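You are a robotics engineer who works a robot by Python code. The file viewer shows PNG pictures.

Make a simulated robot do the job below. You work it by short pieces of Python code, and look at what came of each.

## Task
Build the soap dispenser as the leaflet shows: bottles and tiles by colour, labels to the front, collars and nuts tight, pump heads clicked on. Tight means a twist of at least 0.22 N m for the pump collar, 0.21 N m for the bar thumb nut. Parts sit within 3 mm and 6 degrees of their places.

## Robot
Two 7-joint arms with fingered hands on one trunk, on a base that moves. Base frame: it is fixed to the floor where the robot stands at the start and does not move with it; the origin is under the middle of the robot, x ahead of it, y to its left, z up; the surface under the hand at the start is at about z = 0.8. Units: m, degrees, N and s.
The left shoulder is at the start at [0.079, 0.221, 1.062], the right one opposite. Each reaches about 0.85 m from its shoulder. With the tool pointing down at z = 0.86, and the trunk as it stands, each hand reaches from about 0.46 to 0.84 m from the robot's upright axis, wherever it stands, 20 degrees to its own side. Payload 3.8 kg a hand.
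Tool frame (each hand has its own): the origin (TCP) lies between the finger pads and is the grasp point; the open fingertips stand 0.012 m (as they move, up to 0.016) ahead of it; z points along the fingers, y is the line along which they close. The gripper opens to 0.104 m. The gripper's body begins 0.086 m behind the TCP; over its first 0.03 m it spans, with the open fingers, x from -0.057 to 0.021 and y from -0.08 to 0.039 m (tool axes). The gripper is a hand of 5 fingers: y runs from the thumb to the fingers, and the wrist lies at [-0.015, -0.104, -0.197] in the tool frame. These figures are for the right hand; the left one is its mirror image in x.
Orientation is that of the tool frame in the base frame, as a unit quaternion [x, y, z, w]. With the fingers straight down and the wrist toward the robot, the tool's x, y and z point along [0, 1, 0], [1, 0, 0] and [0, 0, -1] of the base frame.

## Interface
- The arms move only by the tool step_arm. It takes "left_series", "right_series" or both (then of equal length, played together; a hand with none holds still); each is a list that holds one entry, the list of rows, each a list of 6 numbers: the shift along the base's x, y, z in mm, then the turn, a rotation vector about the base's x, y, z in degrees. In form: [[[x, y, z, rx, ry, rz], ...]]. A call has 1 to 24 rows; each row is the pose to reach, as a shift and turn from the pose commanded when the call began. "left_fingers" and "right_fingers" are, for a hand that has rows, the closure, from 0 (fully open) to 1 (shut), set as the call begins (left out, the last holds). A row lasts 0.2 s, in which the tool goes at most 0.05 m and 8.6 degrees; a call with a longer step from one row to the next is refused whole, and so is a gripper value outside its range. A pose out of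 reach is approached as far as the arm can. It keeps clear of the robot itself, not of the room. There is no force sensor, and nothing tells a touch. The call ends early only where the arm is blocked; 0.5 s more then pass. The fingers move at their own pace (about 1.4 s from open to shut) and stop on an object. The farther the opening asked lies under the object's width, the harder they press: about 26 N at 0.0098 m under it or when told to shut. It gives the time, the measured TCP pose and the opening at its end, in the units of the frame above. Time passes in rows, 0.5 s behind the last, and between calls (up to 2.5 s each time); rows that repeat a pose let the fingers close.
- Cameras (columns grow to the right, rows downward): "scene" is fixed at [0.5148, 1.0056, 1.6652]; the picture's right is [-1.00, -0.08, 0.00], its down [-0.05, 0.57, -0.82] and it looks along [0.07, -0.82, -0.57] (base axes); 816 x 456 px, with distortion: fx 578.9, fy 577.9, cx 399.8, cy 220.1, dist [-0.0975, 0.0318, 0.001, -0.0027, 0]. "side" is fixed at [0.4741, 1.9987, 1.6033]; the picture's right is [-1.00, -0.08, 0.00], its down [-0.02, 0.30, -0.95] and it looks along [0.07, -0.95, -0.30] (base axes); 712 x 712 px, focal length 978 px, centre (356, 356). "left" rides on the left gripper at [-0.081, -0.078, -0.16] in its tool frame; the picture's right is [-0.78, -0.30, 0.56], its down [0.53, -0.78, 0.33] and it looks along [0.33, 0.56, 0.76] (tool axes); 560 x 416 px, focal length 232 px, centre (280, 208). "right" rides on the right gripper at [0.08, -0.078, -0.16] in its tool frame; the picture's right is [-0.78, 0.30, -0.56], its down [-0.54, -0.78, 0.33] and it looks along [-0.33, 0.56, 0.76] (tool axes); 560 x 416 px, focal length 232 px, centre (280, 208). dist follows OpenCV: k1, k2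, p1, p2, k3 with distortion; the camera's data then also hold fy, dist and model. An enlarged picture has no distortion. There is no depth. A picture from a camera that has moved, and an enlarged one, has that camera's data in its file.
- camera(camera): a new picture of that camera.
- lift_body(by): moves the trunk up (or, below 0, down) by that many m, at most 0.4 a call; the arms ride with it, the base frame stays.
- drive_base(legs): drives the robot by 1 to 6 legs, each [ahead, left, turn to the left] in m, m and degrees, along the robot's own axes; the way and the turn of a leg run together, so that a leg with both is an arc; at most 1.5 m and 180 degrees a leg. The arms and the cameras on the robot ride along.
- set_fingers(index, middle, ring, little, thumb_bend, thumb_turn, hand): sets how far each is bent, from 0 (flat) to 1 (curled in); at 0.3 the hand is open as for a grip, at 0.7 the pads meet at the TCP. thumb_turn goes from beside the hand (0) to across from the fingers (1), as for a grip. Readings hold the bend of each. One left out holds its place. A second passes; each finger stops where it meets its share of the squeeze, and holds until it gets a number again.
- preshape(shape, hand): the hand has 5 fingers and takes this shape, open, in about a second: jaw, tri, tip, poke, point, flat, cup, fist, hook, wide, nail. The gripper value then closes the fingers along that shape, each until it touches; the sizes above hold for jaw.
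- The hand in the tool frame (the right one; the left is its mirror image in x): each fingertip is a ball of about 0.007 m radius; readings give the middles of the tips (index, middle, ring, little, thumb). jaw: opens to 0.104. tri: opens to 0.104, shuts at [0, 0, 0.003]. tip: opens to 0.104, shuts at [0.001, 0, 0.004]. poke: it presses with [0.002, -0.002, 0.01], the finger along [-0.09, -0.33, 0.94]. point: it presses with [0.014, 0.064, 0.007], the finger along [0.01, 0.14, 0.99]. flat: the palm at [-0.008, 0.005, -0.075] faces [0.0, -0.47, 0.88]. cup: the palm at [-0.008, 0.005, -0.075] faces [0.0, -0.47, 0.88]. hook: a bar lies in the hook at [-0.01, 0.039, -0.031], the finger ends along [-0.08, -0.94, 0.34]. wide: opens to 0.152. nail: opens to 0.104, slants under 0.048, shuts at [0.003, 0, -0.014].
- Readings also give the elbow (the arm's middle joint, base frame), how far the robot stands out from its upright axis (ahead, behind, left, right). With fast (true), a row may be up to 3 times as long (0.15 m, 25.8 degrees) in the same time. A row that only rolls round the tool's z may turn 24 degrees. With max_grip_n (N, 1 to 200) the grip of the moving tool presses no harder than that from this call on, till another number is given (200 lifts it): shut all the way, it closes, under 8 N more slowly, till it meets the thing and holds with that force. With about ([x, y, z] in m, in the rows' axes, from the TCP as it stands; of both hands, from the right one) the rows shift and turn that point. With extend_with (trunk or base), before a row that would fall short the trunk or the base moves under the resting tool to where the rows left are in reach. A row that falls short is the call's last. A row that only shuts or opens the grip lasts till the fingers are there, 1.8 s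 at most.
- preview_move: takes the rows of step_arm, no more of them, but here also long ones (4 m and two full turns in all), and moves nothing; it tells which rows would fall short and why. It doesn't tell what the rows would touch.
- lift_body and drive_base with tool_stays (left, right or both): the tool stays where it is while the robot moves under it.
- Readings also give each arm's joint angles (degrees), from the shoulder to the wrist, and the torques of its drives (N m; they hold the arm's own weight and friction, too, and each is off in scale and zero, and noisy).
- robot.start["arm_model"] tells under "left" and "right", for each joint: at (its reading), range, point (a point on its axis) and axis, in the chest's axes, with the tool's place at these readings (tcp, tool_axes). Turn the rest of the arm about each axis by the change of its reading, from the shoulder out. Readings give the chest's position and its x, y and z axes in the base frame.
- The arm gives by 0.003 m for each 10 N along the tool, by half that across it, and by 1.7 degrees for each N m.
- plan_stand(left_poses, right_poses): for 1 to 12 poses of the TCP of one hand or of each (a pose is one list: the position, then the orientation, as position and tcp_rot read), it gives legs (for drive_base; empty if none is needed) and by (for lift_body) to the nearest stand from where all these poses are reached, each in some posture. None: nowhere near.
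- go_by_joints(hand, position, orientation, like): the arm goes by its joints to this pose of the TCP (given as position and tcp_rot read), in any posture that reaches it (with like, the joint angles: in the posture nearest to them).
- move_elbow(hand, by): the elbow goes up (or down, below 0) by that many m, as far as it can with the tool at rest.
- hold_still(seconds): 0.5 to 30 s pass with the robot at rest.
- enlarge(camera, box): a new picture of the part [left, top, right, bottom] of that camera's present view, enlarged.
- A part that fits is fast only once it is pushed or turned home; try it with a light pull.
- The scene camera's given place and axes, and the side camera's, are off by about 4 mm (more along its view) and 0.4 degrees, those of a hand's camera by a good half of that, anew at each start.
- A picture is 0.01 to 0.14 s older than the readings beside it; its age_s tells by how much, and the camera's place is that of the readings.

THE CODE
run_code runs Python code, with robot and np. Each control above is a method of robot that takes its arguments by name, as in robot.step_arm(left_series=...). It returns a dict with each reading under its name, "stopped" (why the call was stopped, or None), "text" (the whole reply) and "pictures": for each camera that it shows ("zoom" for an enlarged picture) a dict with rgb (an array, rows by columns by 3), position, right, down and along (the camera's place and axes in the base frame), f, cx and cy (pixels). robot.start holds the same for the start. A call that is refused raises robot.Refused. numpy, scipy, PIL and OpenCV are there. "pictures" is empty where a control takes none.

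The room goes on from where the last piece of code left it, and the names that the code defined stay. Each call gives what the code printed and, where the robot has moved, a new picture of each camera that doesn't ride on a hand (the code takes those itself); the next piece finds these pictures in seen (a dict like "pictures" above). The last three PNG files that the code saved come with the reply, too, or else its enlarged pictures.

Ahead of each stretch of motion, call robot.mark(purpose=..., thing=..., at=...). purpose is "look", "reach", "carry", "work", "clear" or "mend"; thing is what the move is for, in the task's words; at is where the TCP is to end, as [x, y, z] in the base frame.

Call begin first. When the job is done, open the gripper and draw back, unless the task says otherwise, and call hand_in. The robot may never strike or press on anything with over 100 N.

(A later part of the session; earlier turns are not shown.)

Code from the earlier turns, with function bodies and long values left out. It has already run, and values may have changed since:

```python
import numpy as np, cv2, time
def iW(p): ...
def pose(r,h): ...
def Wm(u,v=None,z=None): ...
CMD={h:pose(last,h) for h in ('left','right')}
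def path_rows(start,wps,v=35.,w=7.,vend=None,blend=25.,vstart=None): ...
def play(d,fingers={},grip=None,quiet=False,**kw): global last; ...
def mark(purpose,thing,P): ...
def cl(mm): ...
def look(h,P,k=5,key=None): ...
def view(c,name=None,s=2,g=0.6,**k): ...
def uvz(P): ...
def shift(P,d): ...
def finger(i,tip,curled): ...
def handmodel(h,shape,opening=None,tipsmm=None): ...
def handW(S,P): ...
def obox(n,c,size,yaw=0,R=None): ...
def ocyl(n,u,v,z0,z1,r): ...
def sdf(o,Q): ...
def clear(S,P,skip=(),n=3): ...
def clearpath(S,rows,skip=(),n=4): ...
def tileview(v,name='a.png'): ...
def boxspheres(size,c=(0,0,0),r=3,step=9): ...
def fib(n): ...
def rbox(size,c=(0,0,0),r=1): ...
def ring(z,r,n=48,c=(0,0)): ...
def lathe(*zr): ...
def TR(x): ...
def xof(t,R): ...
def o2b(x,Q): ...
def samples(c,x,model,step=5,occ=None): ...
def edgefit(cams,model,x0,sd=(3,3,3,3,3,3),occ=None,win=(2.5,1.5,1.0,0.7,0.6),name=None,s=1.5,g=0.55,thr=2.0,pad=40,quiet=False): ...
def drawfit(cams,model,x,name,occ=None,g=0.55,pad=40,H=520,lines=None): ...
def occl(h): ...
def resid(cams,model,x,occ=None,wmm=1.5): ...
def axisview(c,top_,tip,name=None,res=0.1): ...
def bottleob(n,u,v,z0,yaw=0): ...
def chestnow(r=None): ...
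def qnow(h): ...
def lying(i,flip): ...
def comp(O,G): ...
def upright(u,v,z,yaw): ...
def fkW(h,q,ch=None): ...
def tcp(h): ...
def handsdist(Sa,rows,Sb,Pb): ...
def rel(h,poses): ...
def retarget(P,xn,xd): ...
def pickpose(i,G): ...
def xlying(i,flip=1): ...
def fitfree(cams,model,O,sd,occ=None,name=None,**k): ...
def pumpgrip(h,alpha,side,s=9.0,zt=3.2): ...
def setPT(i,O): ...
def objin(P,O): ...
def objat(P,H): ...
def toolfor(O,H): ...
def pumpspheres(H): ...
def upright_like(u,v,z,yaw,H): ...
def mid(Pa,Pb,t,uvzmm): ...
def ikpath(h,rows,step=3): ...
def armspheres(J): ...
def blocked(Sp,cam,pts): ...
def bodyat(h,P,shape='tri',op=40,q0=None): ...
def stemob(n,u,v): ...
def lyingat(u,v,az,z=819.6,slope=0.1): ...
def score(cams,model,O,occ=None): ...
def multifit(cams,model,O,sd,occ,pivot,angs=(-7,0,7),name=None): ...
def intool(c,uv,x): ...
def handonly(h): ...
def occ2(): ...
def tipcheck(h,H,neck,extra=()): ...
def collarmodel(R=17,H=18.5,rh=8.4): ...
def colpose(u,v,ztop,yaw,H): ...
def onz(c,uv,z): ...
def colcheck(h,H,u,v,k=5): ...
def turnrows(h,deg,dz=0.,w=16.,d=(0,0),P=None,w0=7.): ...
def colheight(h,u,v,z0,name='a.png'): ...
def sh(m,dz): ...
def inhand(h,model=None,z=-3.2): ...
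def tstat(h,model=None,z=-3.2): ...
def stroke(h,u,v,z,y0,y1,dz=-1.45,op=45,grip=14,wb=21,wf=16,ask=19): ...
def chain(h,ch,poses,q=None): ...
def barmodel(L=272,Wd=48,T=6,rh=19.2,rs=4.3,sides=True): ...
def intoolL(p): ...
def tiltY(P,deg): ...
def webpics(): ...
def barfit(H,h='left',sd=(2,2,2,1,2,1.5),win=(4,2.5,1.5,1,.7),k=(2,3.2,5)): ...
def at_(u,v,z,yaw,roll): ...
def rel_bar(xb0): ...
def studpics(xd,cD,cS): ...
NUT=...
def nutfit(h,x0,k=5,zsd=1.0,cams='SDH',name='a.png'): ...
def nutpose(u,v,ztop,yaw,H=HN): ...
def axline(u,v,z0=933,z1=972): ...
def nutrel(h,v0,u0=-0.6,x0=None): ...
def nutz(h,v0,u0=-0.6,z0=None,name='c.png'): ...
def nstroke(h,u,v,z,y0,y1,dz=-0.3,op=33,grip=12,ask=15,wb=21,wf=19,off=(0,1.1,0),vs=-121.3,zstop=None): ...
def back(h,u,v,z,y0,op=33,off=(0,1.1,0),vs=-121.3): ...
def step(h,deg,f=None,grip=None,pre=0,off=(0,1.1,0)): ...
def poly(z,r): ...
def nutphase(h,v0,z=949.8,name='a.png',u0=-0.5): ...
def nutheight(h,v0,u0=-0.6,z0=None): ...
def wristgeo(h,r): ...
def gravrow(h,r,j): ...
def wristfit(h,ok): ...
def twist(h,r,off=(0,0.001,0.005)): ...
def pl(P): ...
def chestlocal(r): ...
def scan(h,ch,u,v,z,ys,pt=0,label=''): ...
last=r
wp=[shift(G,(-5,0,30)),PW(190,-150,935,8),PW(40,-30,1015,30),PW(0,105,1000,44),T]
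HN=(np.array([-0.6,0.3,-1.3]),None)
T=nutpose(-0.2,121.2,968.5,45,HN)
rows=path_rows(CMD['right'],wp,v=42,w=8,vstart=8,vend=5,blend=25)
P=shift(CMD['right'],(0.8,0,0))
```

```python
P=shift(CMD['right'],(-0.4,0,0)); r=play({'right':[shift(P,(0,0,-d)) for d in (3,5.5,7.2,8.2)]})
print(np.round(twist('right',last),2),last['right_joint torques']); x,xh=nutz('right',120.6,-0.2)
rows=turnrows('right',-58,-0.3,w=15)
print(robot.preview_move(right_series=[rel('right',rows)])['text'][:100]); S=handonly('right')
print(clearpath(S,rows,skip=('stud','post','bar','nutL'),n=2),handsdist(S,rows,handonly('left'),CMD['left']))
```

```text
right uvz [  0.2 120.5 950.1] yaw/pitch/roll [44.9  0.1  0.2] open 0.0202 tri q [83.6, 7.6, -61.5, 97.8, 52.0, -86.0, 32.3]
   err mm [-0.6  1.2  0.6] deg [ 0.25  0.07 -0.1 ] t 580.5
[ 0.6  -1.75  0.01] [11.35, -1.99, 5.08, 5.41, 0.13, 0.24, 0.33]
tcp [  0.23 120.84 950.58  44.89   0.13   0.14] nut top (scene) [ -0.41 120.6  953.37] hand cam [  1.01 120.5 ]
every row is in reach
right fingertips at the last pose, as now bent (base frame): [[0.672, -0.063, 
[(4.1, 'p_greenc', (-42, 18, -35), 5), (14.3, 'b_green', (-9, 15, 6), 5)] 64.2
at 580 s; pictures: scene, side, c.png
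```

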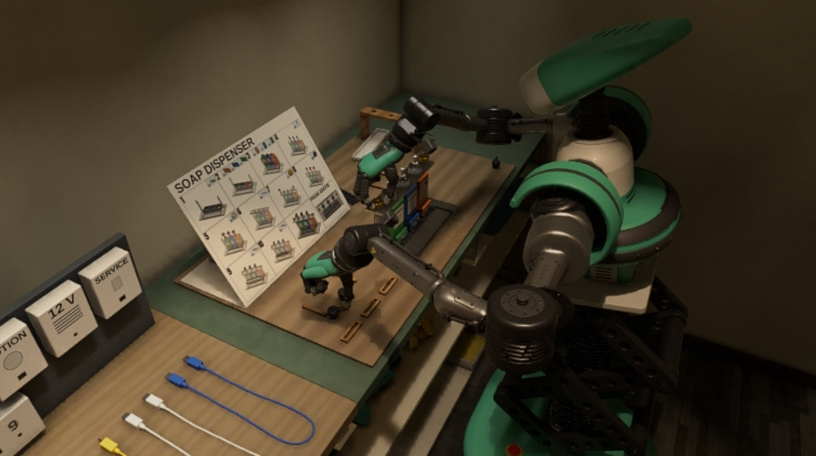

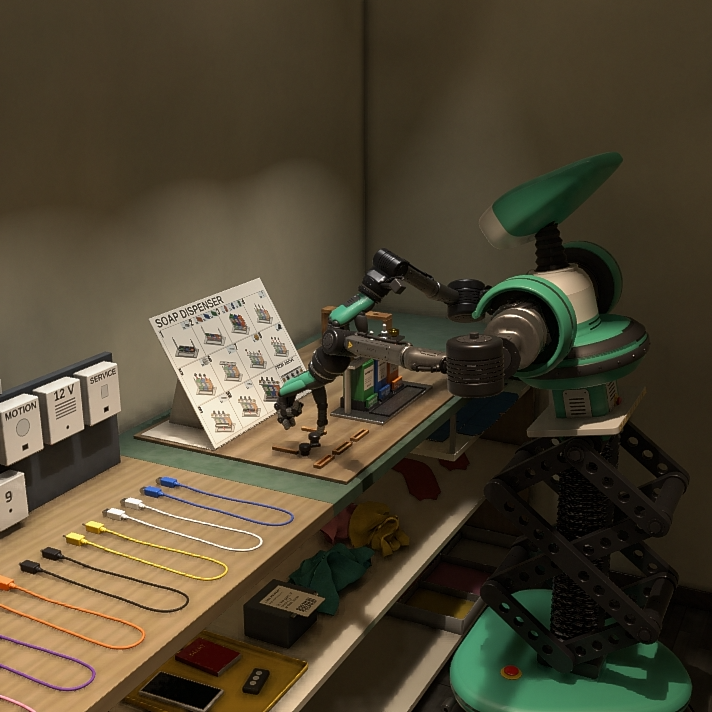

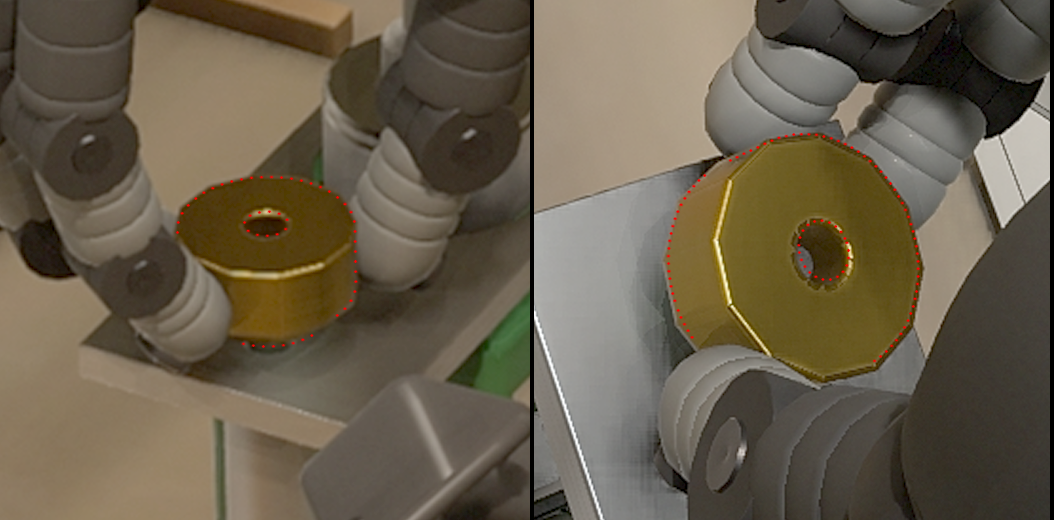

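```python
rows=turnrows('right',-54,-0.3,w=15); mark('work','bar thumb nut',rows[-1])
r=play({'right':rows},quiet=True); print(np.round(twist('right',last),2))
ZN=[953.3]
c=uvz(CMD['right']); rows=[CMD['right']]+turnrows('right',90-c[3],950.3-c[2],w=19,d=(0-c[0],120.6-c[1]),w0=10)
print(robot.preview_move(right_series=[rel('right',rows)])['text'][:60]); print(clearpath(handmodel('right','tri',30),rows,skip=('stud','post','bar','nutL'),n=3))
r=play({'right':rows},{'right':cl(30)})
print(last['right_fingertips'])
cS=look('scene',Wm(0,100,950),6); cH=look('right',Wm(0,100,950),3); cL=look('left',Wm(0,100,950),3)
view(cS,'a.png',s=1.6); view(cH,'b.png',s=1.8)
```

```text
[ 0.02 -0.74 -0.02]
every row is in reach
right fingertips at the last pose, as 
[(3.9, 'c_green', (0, -25, -3), 7), (5.9, 'p_greenc', (-42, 18, -35), 0), (7.2, 'p_greenb', (0, -29, -12), 7)]
right uvz [ -0.4 119.9 949.9] yaw/pitch/roll [90.  -0.2  0.2] open 0.0311 tri q [94.5, 10.5, -70.1, 82.1, 92.7, -72.5, -21.2]
   err mm [-0.4 -0.7 -0.4] deg [-0.16  0.2  -0.01] t 584.5
[[0.008, 0.0227, 0.0036], [-0.0095, 0.0215, 0.0033], [-0.0249, -0.0067, -0.0546], [-0.0358, -0.008, -0.0623], [0.0001, -0.0236, 0.0024]]
at 584 s; pictures: scene, side, a.png, b.png
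```

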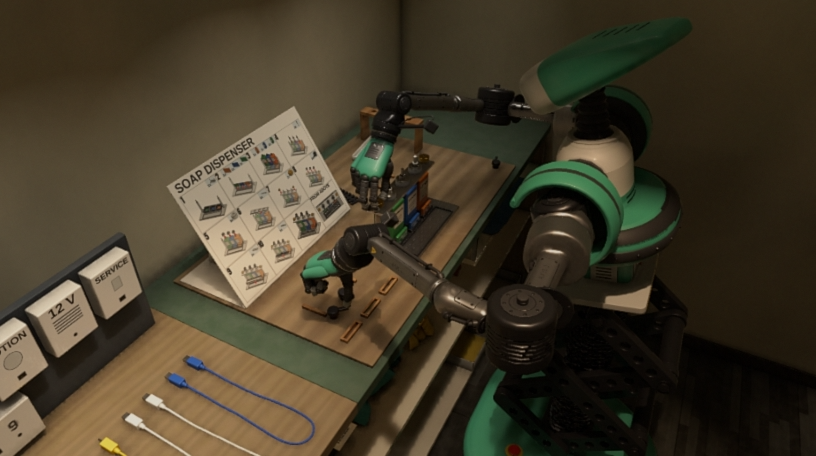

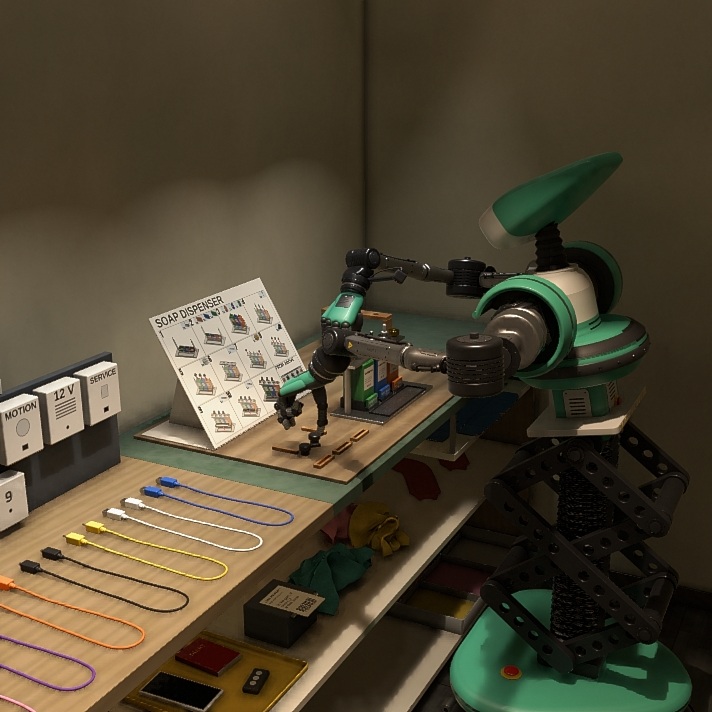

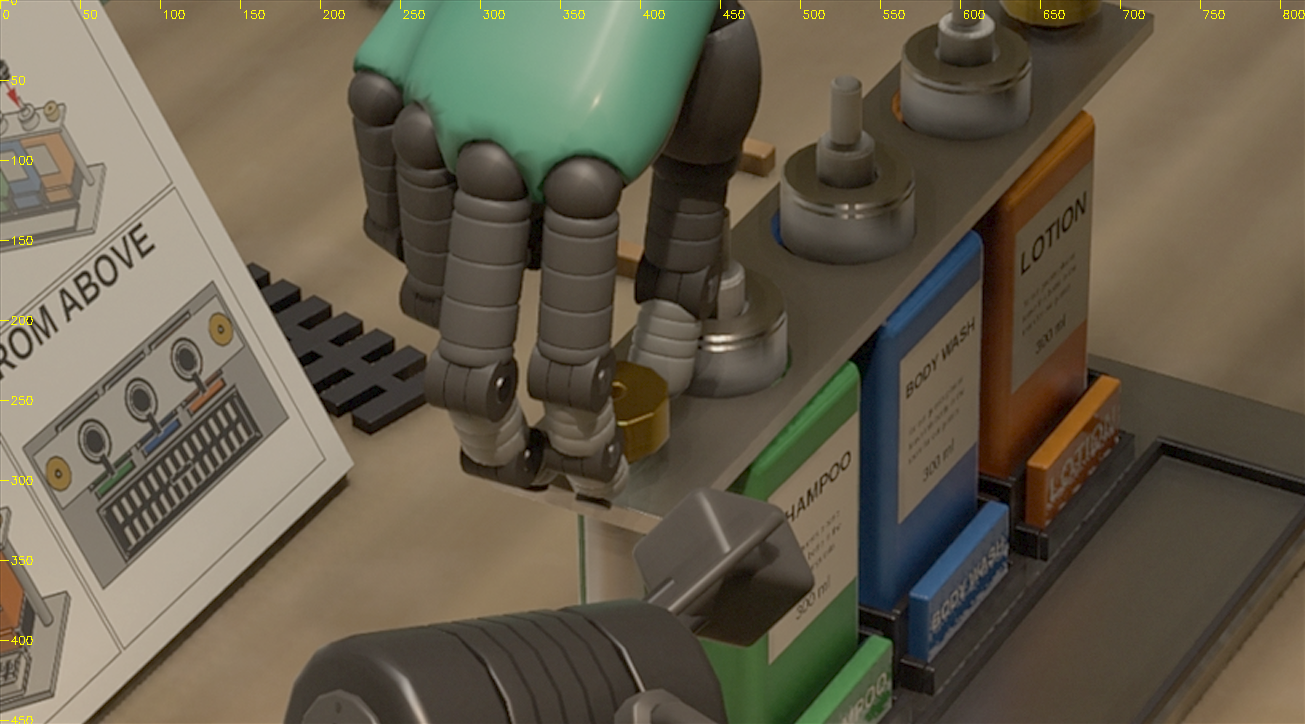

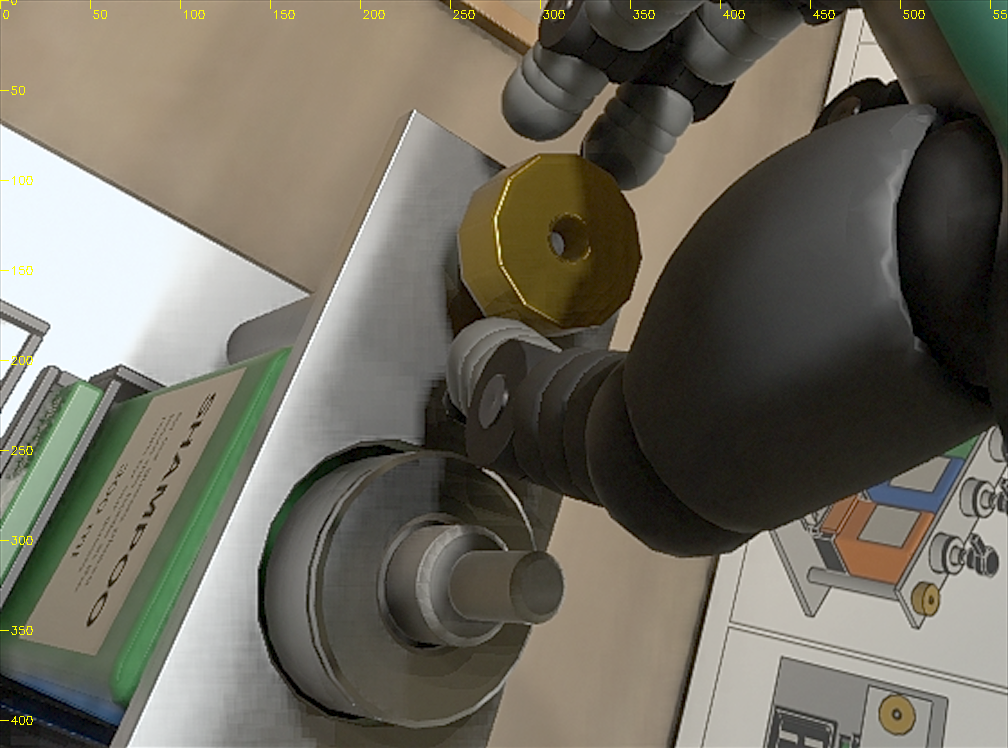

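```python
rows=turnrows('right',45,0,w=19,w0=10); print(robot.preview_move(right_series=[rel('right',rows)])['text'][:160])
def lstroke(h,u,v,z,y0,y1,dz=-0.35,op=30,grip=13,ask=15,vs=120.6,hold=True):
    c=uvz(CMD[h]); off=(np.array([0,0.6,0]),None); a=uvz(nutpose(u,v,z,y0,off)); b=uvz(nutpose(u,v,z,y1,off))
    rows=([CMD[h]] if hold else [])+turnrows(h,(y0-c[3])%360,a[2]-c[2],w=21,d=a[:2]-c[:2],w0=10)
    r=play({h:rows},{h:cl(op)},quiet=True)
    if r['stopped']: return r
    a0=uvz(pose(r,h))[:4]
    rows=[CMD[h]]*2+turnrows(h,y1-y0,dz,w=20,d=b[:2]-a[:2],w0=9)
    r=play({h:rows},{h:cl(ask)},grip=grip,quiet=True)
    x,cS=nutheight(h,vs,-0.3); globals()['cS']=cS; globals()['xnut']=x
    print('t %.1f'%r['t'],a0,uvz(pose(r,h))[:4],'nut z %.2f'%x[2],'twist',np.round(twist(h,r),2),'thumb',np.round(np.array(r[h+'_fingertips'][4])*1000,1)); return r
zz=950.0
for i in range(4):
    r=lstroke('right',0,120.9,zz,132,-9,hold=i>0); zz-=0.37
    if r['stopped'] or twist('right',r)[2]>0.13: break
drawfit([cS],NUT,xnut,'a.png',occl('right'),0.55,70)
```

```text
every row is in reach
right fingertips at the last pose, as now bent (base frame): [[0.637, -0.043, 0.947], [0.654, -0.037, 0.947], [0.68, -0.057, 1.006], [0.69
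t 589.1 [ -0.79 120.31 949.98 132.06] [ -0.06 119.85 949.98  -8.87] nut z 952.73 twist [ 1.3  -1.6   0.01] thumb [  0.2 -19.    3.1]
t 595.7 [  0.96 121.58 949.18 132.06] [ -0.54 119.97 948.98  -8.97] nut z 952.30 twist [ 3.16 -1.24  0.03] thumb [ -0.8 -17.8   1.3]
t 601.9 [ -0.92 120.36 949.78 131.84] [  1.11 120.45 947.28  -8.97] nut z 951.92 twist [ 2.88 -1.07  0.03] thumb [ -0.9 -18.7   2.2]
t 608.2 [  1.35 121.42 948.58 132.06] [  0.36 119.38 947.78  -9.12] nut z 951.59 twist [ 1.69 -0.87  0.08] thumb [ -0.6 -17.5   2.5]
at 608 s; pictures: scene, side, a.png
```

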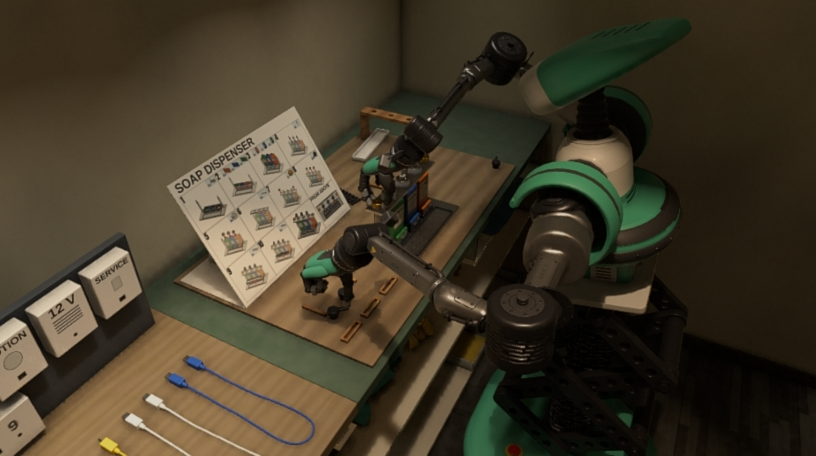

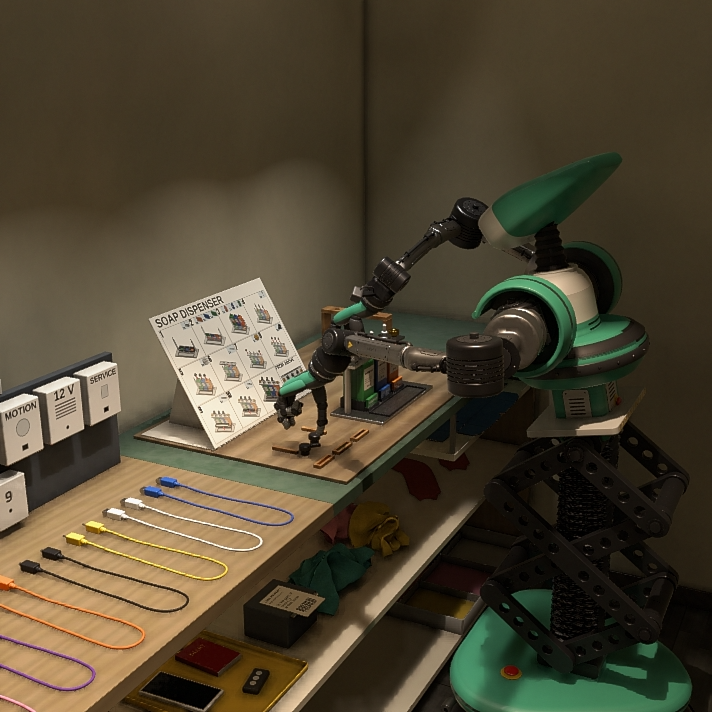

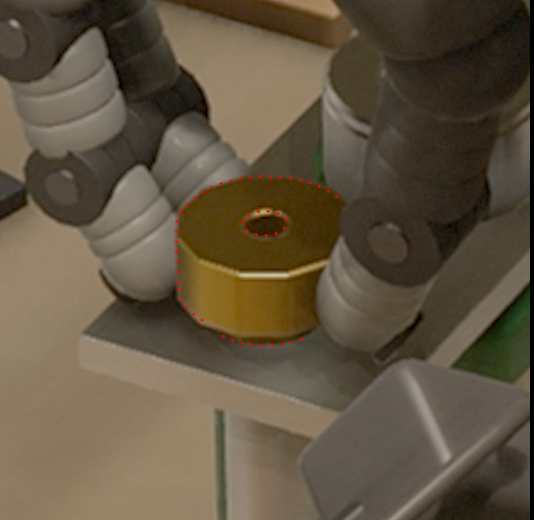

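```python
print(iW(np.array(last['right_elbow']))*1000, last['right_joint angles'])
for i in range(5):
    r=lstroke('right',0,120.5,max(zz,947.7),132,-9,dz=-0.25); zz-=0.3
    if r['stopped'] or twist('right',r)[2]>0.14 or r['right_fingertips'][4][0]<-0.0035: break
drawfit([cS],NUT,xnut,'a.png',occl('right'),0.55,70); print(iW(np.array(last['right_elbow']))*1000, last['right_joint angles'])
```

```text
[-154.99   -199.0531 1206.2793] [128.7, -2.7, -103.7, 90.0, 79.9, -82.2, 102.6]
t 614.9 [  2.1  121.19 949.38 131.95] [ -0.72 119.9  948.58  -8.97] nut z 951.18 twist [5.44 0.03 0.06] thumb [ -2.2 -18.7   3.2]
t 621.6 [  0.27 120.64 947.58 132.18] [ -0.47 120.33 947.48  -8.97] nut z 950.76 twist [ 3.07 -0.4   0.01] thumb [ -0.4 -18.3   2.8]
t 627.8 [ -0.63 121.24 947.48 132.18] [ -0.48 119.57 947.58  -8.71] nut z 950.29 twist [ 1.17 -0.85 -0.02] thumb [ -0.3 -17.7   3.1]
t 634.0 [  0.13 121.23 948.88 132.06] [  0.11 119.71 947.28  -8.97] nut z 949.91 twist [ 1.3  -1.12  0.01] thumb [ -1.  -19.2   2.7]
t 640.4 [  0.16 119.08 947.18 131.95] [  0.7  120.38 948.28  -8.87] nut z 949.47 twist [ 1.01 -0.24 -0.01] thumb [ -0.7 -18.7   3. ]
[-160.9673 -194.6178 1216.7793] [131.6, -3.4, -106.1, 89.8, 82.8, -79.7, 102.3]
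at 640 s; pictures: scene, side, a.png
```

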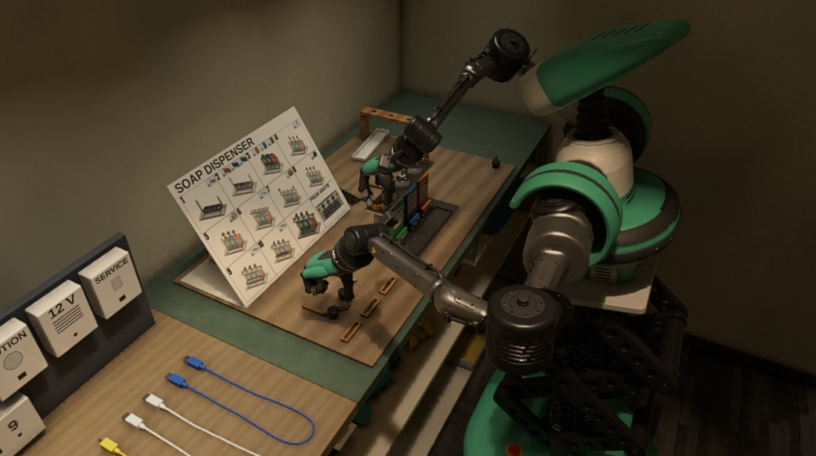

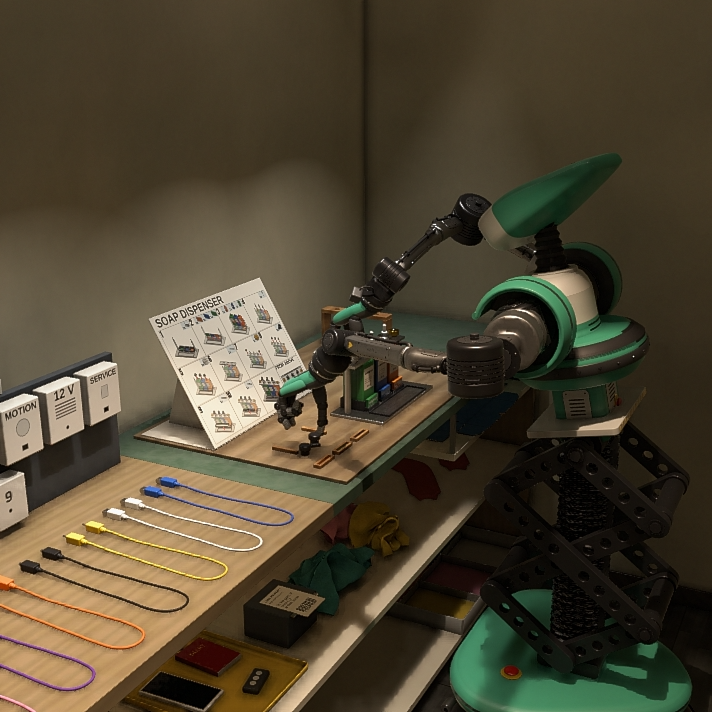

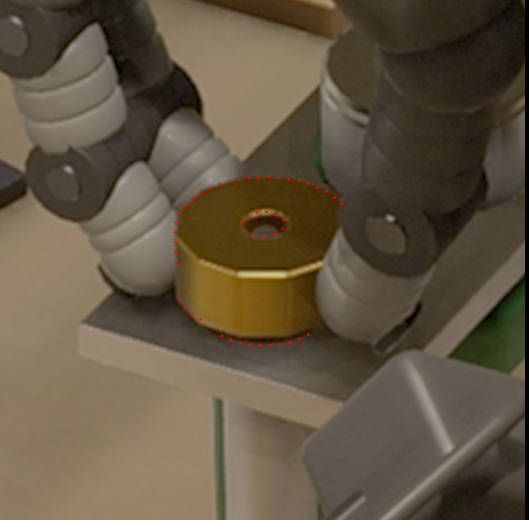

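```python
def tighten(h,v0,y0,ymin,u=0,v=120.5,z=947.5,first=-20,zn=948.5,goal=0.33):
    c=uvz(CMD[h]); a=uvz(nutpose(u,v,z,y0,(np.array([0,0.6,0]),None)))
    r=play({h:[CMD[h]]+turnrows(h,(y0-c[3])%360,a[2]-c[2],w=21,d=a[:2]-c[:2],w0=10)},{h:cl(30)},quiet=True)
    nutphase(h,v0,z=zn,name='a.png',u0=0)
    T,F=step(h,first,f=8,grip=30,pre=3,off=(0,0.6,0)); tw=twist(h,last); print('   twist',np.round(tw,2)); nutphase(h,v0,z=zn,name='b.png',u0=0)
    while tw[2]<goal and uvz(CMD[h])[3]>ymin+3 and F[4][0]>-6.5 and abs(tw[0])<5.5:
        d=-5 if (tw[2]>0.12 or F[4][0]<-2.6) else -15
        T,F=step(h,max(d,ymin-uvz(CMD[h])[3]),off=(0,0.6,0)); tw=twist(h,last); print('   twist',np.round(tw,2)); nutphase(h,v0,z=zn,name='c.png',u0=0)
tighten('right',120.3,75,-9)
```

```text
nut phase 11.8  relative to hand 26.5  score 22.1 at [  0.7 119.9]
yaw 55.0 (54.8) [ -0.13 118.74 947.18] T [-0.03, 0.94, 0.47] idx [10.  14.6  4.5] mid [-8.1 16.2  2.9] th [ -1.4 -18.2   2.7] op 16.1
   twist [1.22 1.62 0.1 ]
   nut phase 19.5  relative to hand 24.6  score 23.5 at [  0.3 119.5]
yaw 40.0 (40.0) [ -0.22 118.7  947.28] T [-0.22, 0.67, 0.45] idx [ 8.4 15.4  4. ] mid [-9.3 16.6  3.9] th [  0.4 -18.2   3.5] op 15.6
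   twist [1.2  0.93 0.08]
   nut phase 3.1  relative to hand 22.9  score 23.0 at [  1.4 119.3]
yaw 25.0 (25.0) [ -0.43 118.94 947.38] T [-0.45, 0.51, 0.45] idx [ 8.4 15.4  4. ] mid [-9.3 16.6  3.9] th [ -1.4 -18.    2.7] op 16.1
   twist [1.34 1.07 0.08]
   nut phase 20.2  relative to hand 25.2  score 24.2 at [  0.9 119.7]
yaw 10.0 (10.2) [  0.25 120.41 948.18] T [-0.39, 0.71, 0.45] idx [ 8.4 15.4  4. ] mid [-9.3 16.6  3.9] th [ -1.4 -18.    2.7] op 16.0
   twist [3.02 0.11 0.01]
   nut phase 5.9  relative to hand 25.6  score 23.0 at [  1.2 118.5]
yaw -5.0 (-5.2) [  0.29 120.32 948.28] T [-0.51, 0.27, 0.41] idx [ 9.3 14.3  3.3] mid [-9.3 16.6  3.9] th [ -1.4 -18.    2.7] op 16.0
   twist [ 1.74 -0.05  0.03]
   nut phase 19.6  relative to hand 24.8  score 24.1 at [  0.6 118.4]
yaw -9.0 (-8.6) [  0.28 120.1  948.28] T [-0.55, 0.41, 0.45] idx [ 9.3 14.3  3.3] mid [-9.3 16.6  3.9] th [  0.8 -18.    3.3] op 16.0
   twist [ 2.52 -0.12  0.04]
   nut phase 14.9  relative to hand 23.6  score 24.2 at [  0.5 118.8]
at 648 s; pictures: scene, side, a.png, b.png, c.png
```

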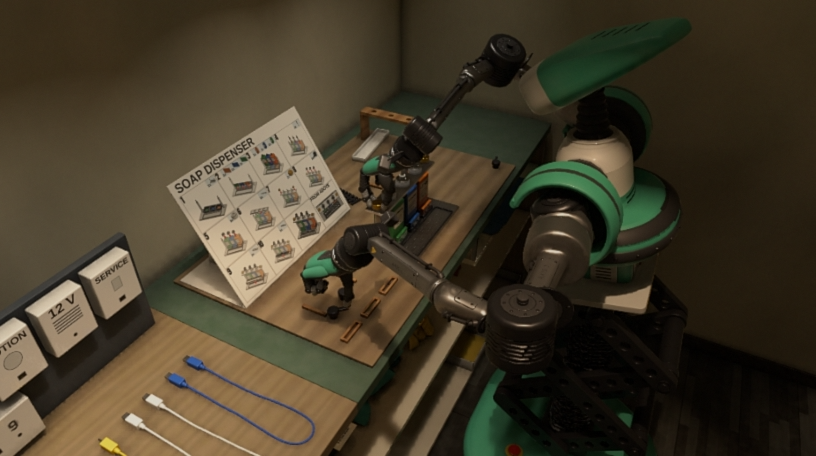

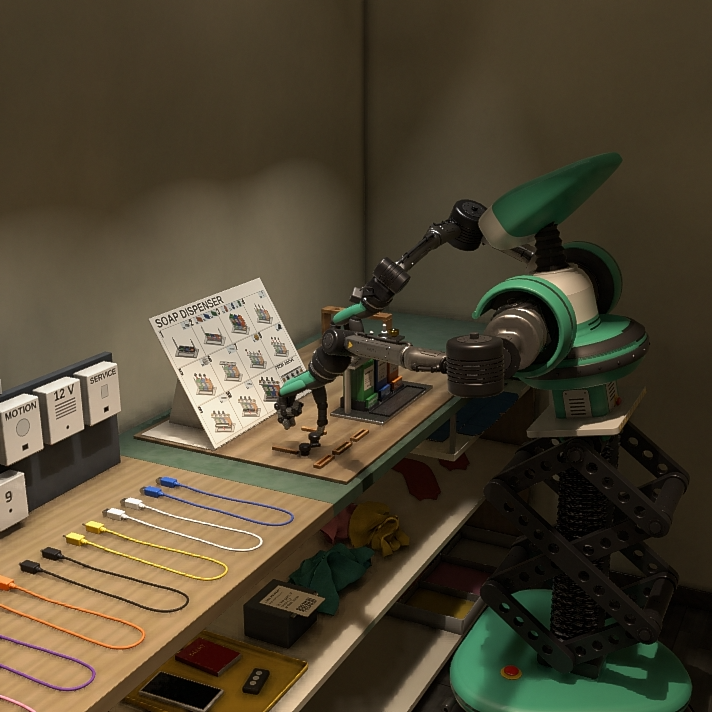

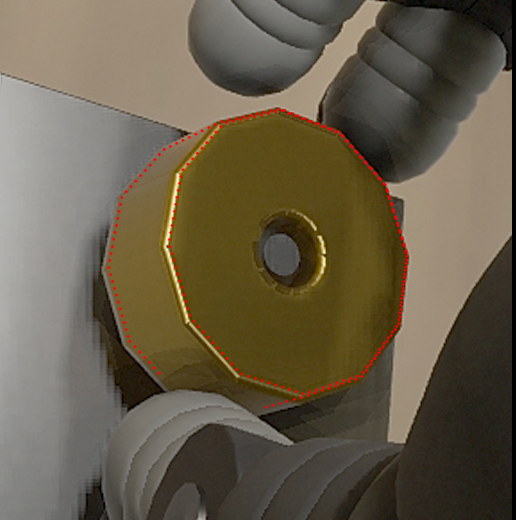

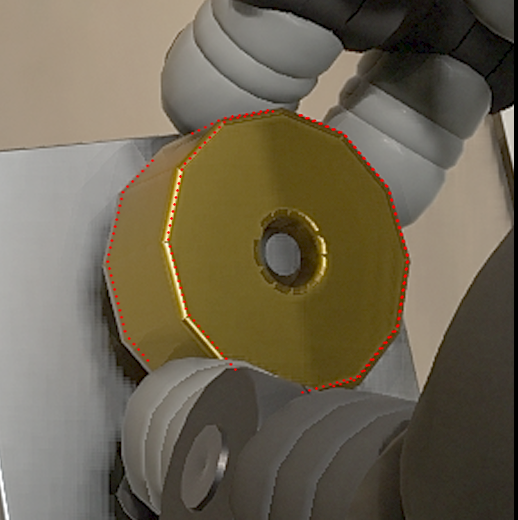

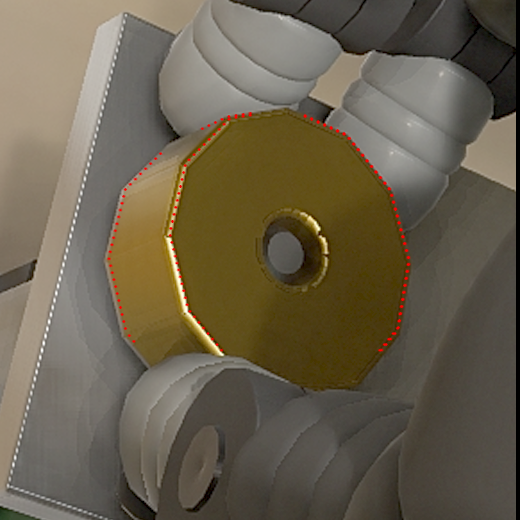

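```python
tighten('right',120.0,78,-9,v=119.9,first=-25)
```

```text
nut phase 11.1  relative to hand 23.0  score 20.0 at [  1.6 120.5]
yaw 53.0 (53.2) [  0.8  119.88 947.78] T [0.16, 0.63, 0.38] idx [10.7 15.2  2.8] mid [-8.3 15.1  4. ] th [ -1.3 -17.8   2.4] op 15.5
   twist [ 1.52 -0.31  0.01]
   nut phase 19.2  relative to hand 25.9  score 24.5 at [  0.7 118.7]
yaw 38.0 (37.8) [  0.61 119.81 947.68] T [-0.07, 0.24, 0.36] idx [10.7 15.2  2.8] mid [-8.6 16.5  4.1] th [  0.2 -17.9   2.7] op 15.5
   twist [ 0.34 -1.09  0.05]
   nut phase 2.5  relative to hand 24.6  score 24.7 at [ -0.8 119. ]
yaw 23.0 (23.1) [  0.61 119.81 947.68] T [-0.13, 0.43, 0.42] idx [ 8.9 16.   4.1] mid [-8.6 16.5  4.1] th [  1.6 -18.1   2.8] op 15.9
   twist [ 1.57 -0.7   0.06]
   nut phase 15.3  relative to hand 22.1  score 24.0 at [  1.3 119.1]
yaw 8.0 (8.0) [  0.48 119.86 947.88] T [-0.45, 0.31, 0.45] idx [ 8.9 16.   4.1] mid [-8.6 16.5  4.1] th [  1.6 -18.1   2.8] op 15.9
   twist [1.52 0.18 0.08]
   nut phase 29.6  relative to hand 21.6  score 24.5 at [  0.9 118.4]
yaw -7.0 (-7.0) [  0.41 120.05 947.78] T [-0.39, 0.08, 0.33] idx [ 8.9 16.   4.1] mid [-8.6 16.5  4.1] th [ -0.3 -17.6   2.5] op 16.0
   twist [ 0.71 -0.53 -0.02]
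   nut phase 16.5  relative to hand 23.4  score 22.9 at [  1.9 118.7]
at 656 s; pictures: scene, side, a.png, b.png, c.png
```

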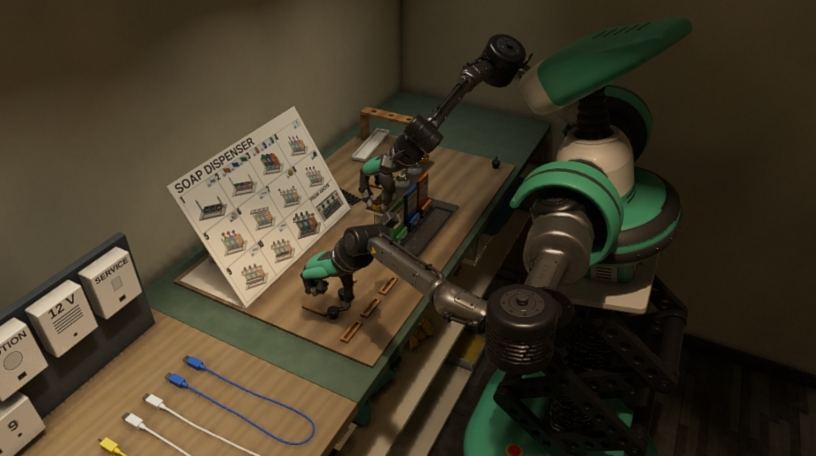

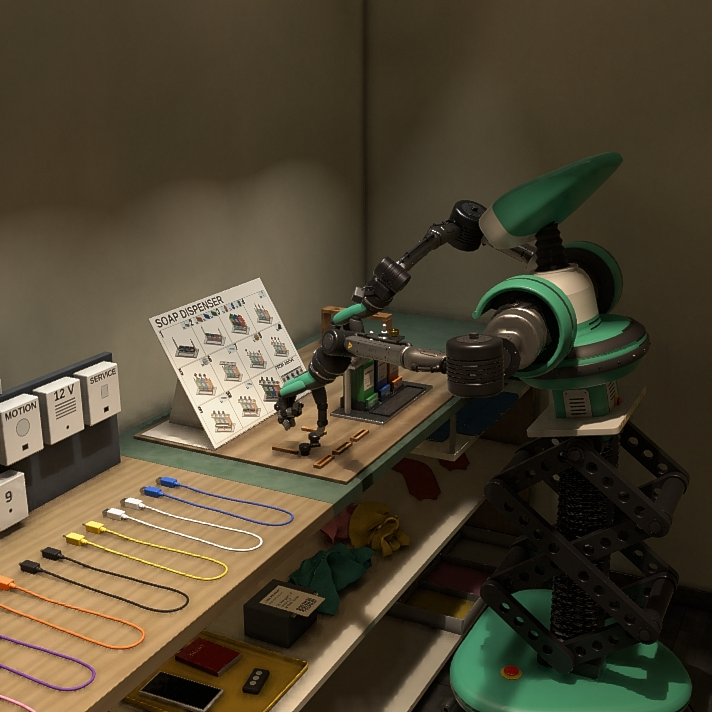

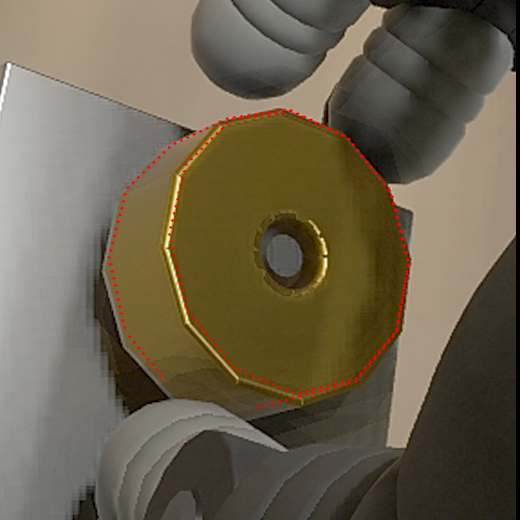

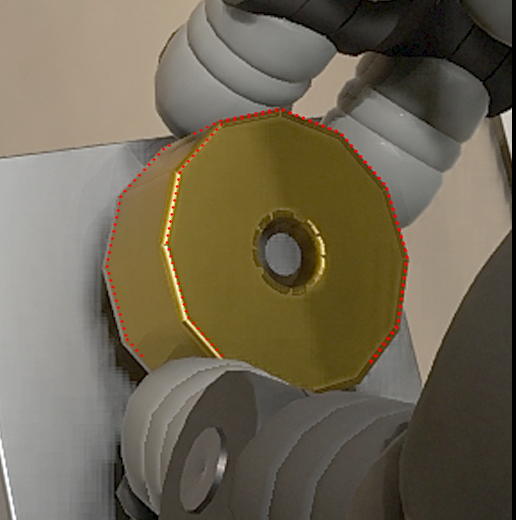

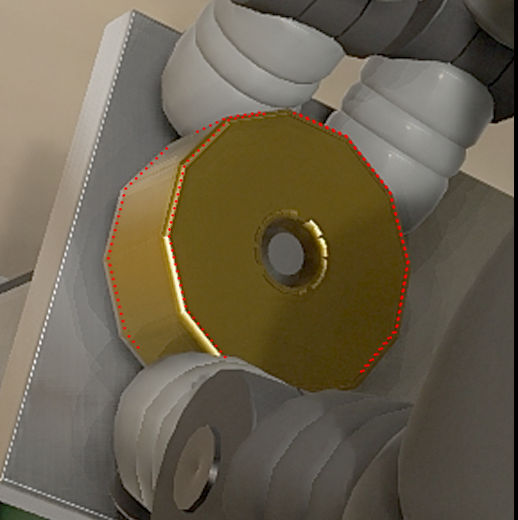

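```python
print(nutheight('right',120.6,-0.3)[0][:3])
tighten('right',120.0,78,-9,v=119.9,first=-22)
```

```text
[ -0.0536 120.6    948.9047]
   nut phase 13.2  relative to hand 25.2  score 21.8 at [  0.3 120.9]
yaw 56.0 (56.0) [ -1.25 121.41 948.18] T [-0.62, 0.77, 0.34] idx [ 9.  14.8  2.9] mid [-9.7 17.6  2.9] th [  0.4 -17.    1.1] op 19.9
   twist [-1.81  2.37  0.06]
   nut phase 27.0  relative to hand 1.2  score 22.9 at [ -0.4 119.5]
yaw 41.0 (41.0) [ -2.31 121.62 948.08] T [-0.56, 0.17, 0.34] idx [ 9.  14.8  2.9] mid [-9.6 17.7  3.5] th [ -1.9 -17.3   1.2] op 20.2
   twist [-1.49  0.73  0.08]
   nut phase 15.2  relative to hand 4.2  score 23.0 at [  0.9 119.9]
yaw 26.0 (26.0) [ -1.83 121.5  948.08] T [-0.72, -0.39, 0.35] idx [ 8.9 15.4  2.8] mid [-9.  17.6  3.1] th [ -3.4 -17.3   2.3] op 18.8
   twist [-2.66  0.81  0.14]
   nut phase 11.0  relative to hand 15.1  score 22.9 at [  0.6 118.4]
yaw 21.0 (21.1) [ -1.44 121.87 948.08] T [-0.76, -0.3, 0.4] idx [ 8.9 15.4  2.8] mid [-9.  17.6  3.1] th [ -3.3 -17.2   2.3] op 19.0
   twist [-1.94  1.34  0.16]
   nut phase 7.6  relative to hand 16.5  score 23.3 at [  2.2 117.8]
yaw 16.0 (16.4) [ -1.07 122.03 948.08] T [-0.54, -0.33, 0.41] idx [ 8.7 15.5  3.4] mid [-8.2 16.6  2.4] th [ -1.  -16.9   2. ] op 18.8
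   twist [-1.53  0.38  0.17]
   nut phase 2.3  relative to hand 16.0  score 23.5 at [  0.2 118.5]
yaw 11.0 (11.4) [ -0.66 121.55 948.58] T [-0.57, -0.6, 0.41] idx [ 8.2 15.1  2.5] mid [-8.2 16.6  2.4] th [ -0.4 -17.5   2.6] op 19.3
   twist [-2.37  0.48  0.21]
   nut phase 27.2  relative to hand 15.8  score 23.5 at [  1.3 118.6]
yaw 6.0 (6.5) [ -0.64 121.77 948.48] T [-0.3, -0.76, 0.38] idx [ 8.2 15.1  2.5] mid [-8.2 16.6  2.4] th [ -0.4 -17.5   2.6] op 19.3
   twist [-2.8  -0.65  0.21]
   nut phase 24.5  relative to hand 18.1  score 22.8 at [  0.1 119.3]
yaw 1.0 (1.5) [ -0.55 121.81 948.58] T [-0.24, -0.95, 0.4] idx [ 8.2 15.1  2.5] mid [-8.2 16.6  2.4] th [ -1.1 -17.1   1.9] op 19.3
   twist [-3.38 -0.65  0.27]
   nut phase 23.0  relative to hand 21.3  score 23.1 at [  0.4 118.4]
yaw -4.0 (-3.3) [ -0.39 122.21 948.58] T [-0.48, -0.79, 0.5] idx [ 8.2 15.1  2.5] mid [-8.5 18.3  2.9] th [ -2.  -17.1   1.6] op 19.3
   twist [-2.23  0.6   0.31]
   nut phase 19.2  relative to hand 22.4  score 23.8 at [  1.7 118.9]
yaw -9.0 (-8.3) [ -0.35 122.11 948.58] T [-0.28, -1.02, 0.42] idx [ 8.2 15.1  2.5] mid [-8.7 17.5  4. ] th [ -2.  -17.1   1.6] op 19.1
   twist [-3.35 -0.06  0.28]
   nut phase 16.7  relative to hand 25.0  score 23.5 at [  0.1 118.2]
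at 666 s; pictures: scene, side, a.png, b.png, c.png
```

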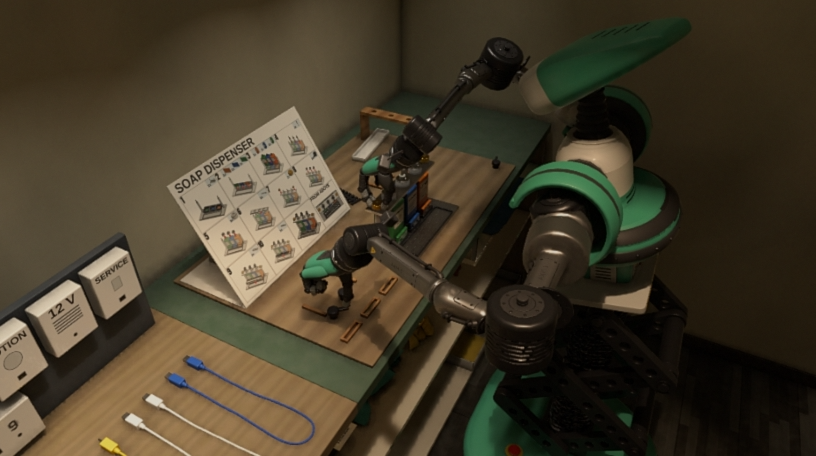

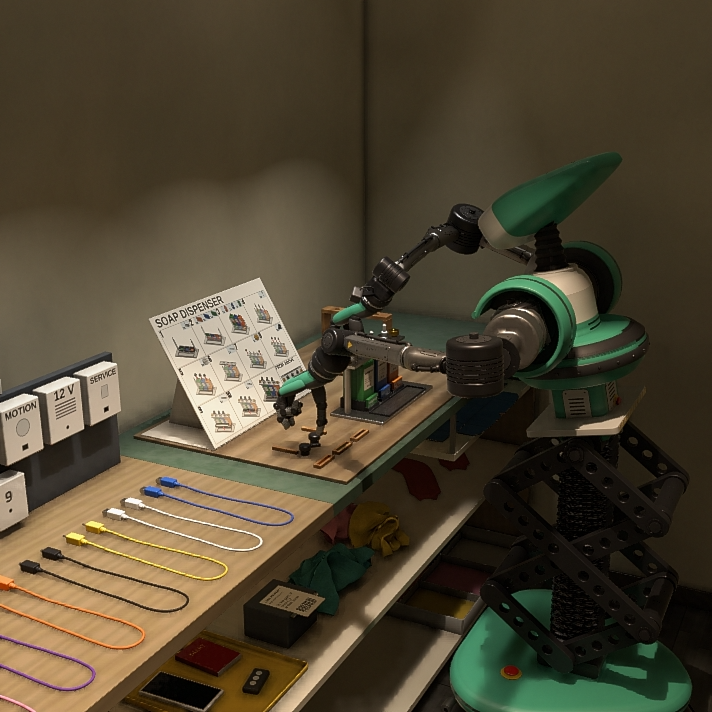

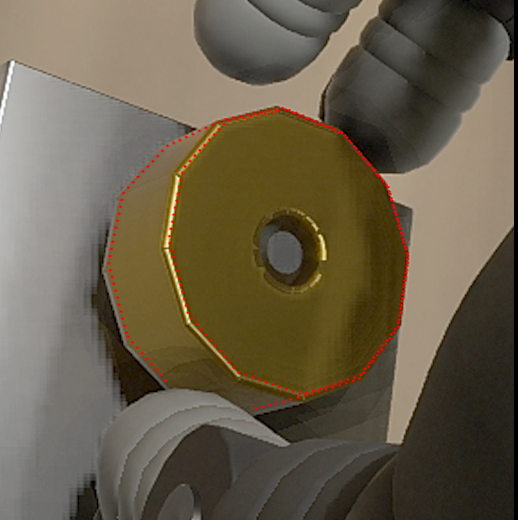

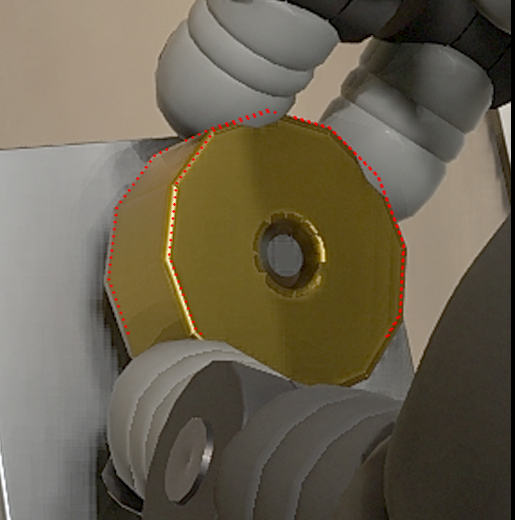

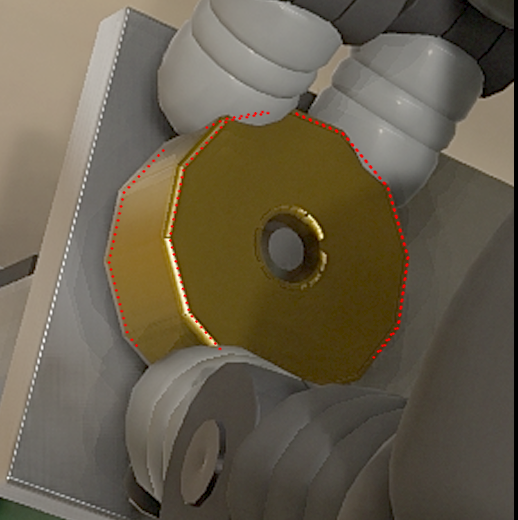

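```python
for i in range(2):
    T,F=step('right',-4.5,off=(0,0.6,0)); tw=twist('right',last); print('   twist',np.round(tw,2)); nutphase('right',120,z=948.5,name='c.png',u0=0)
    if tw[2]>0.34 or abs(tw[0])>5.5: break
cS=look('scene',Wm(0,90,960),6); view(cS,'a.png',s=1.6)
```

```text
yaw -13.5 (-12.7) [ -1.71 123.28 947.88] T [-0.13, -1.1, 0.46] idx [ 8.7 15.5  3.9] mid [-8.7 17.5  4. ] th [ -2.  -17.1   1.6] op 19.1
   twist [-3.56 -0.52  0.35]
   nut phase 12.6  relative to hand 25.5  score 23.2 at [  0.1 118.5]
at 667 s; pictures: scene, side, c.png, a.png
```

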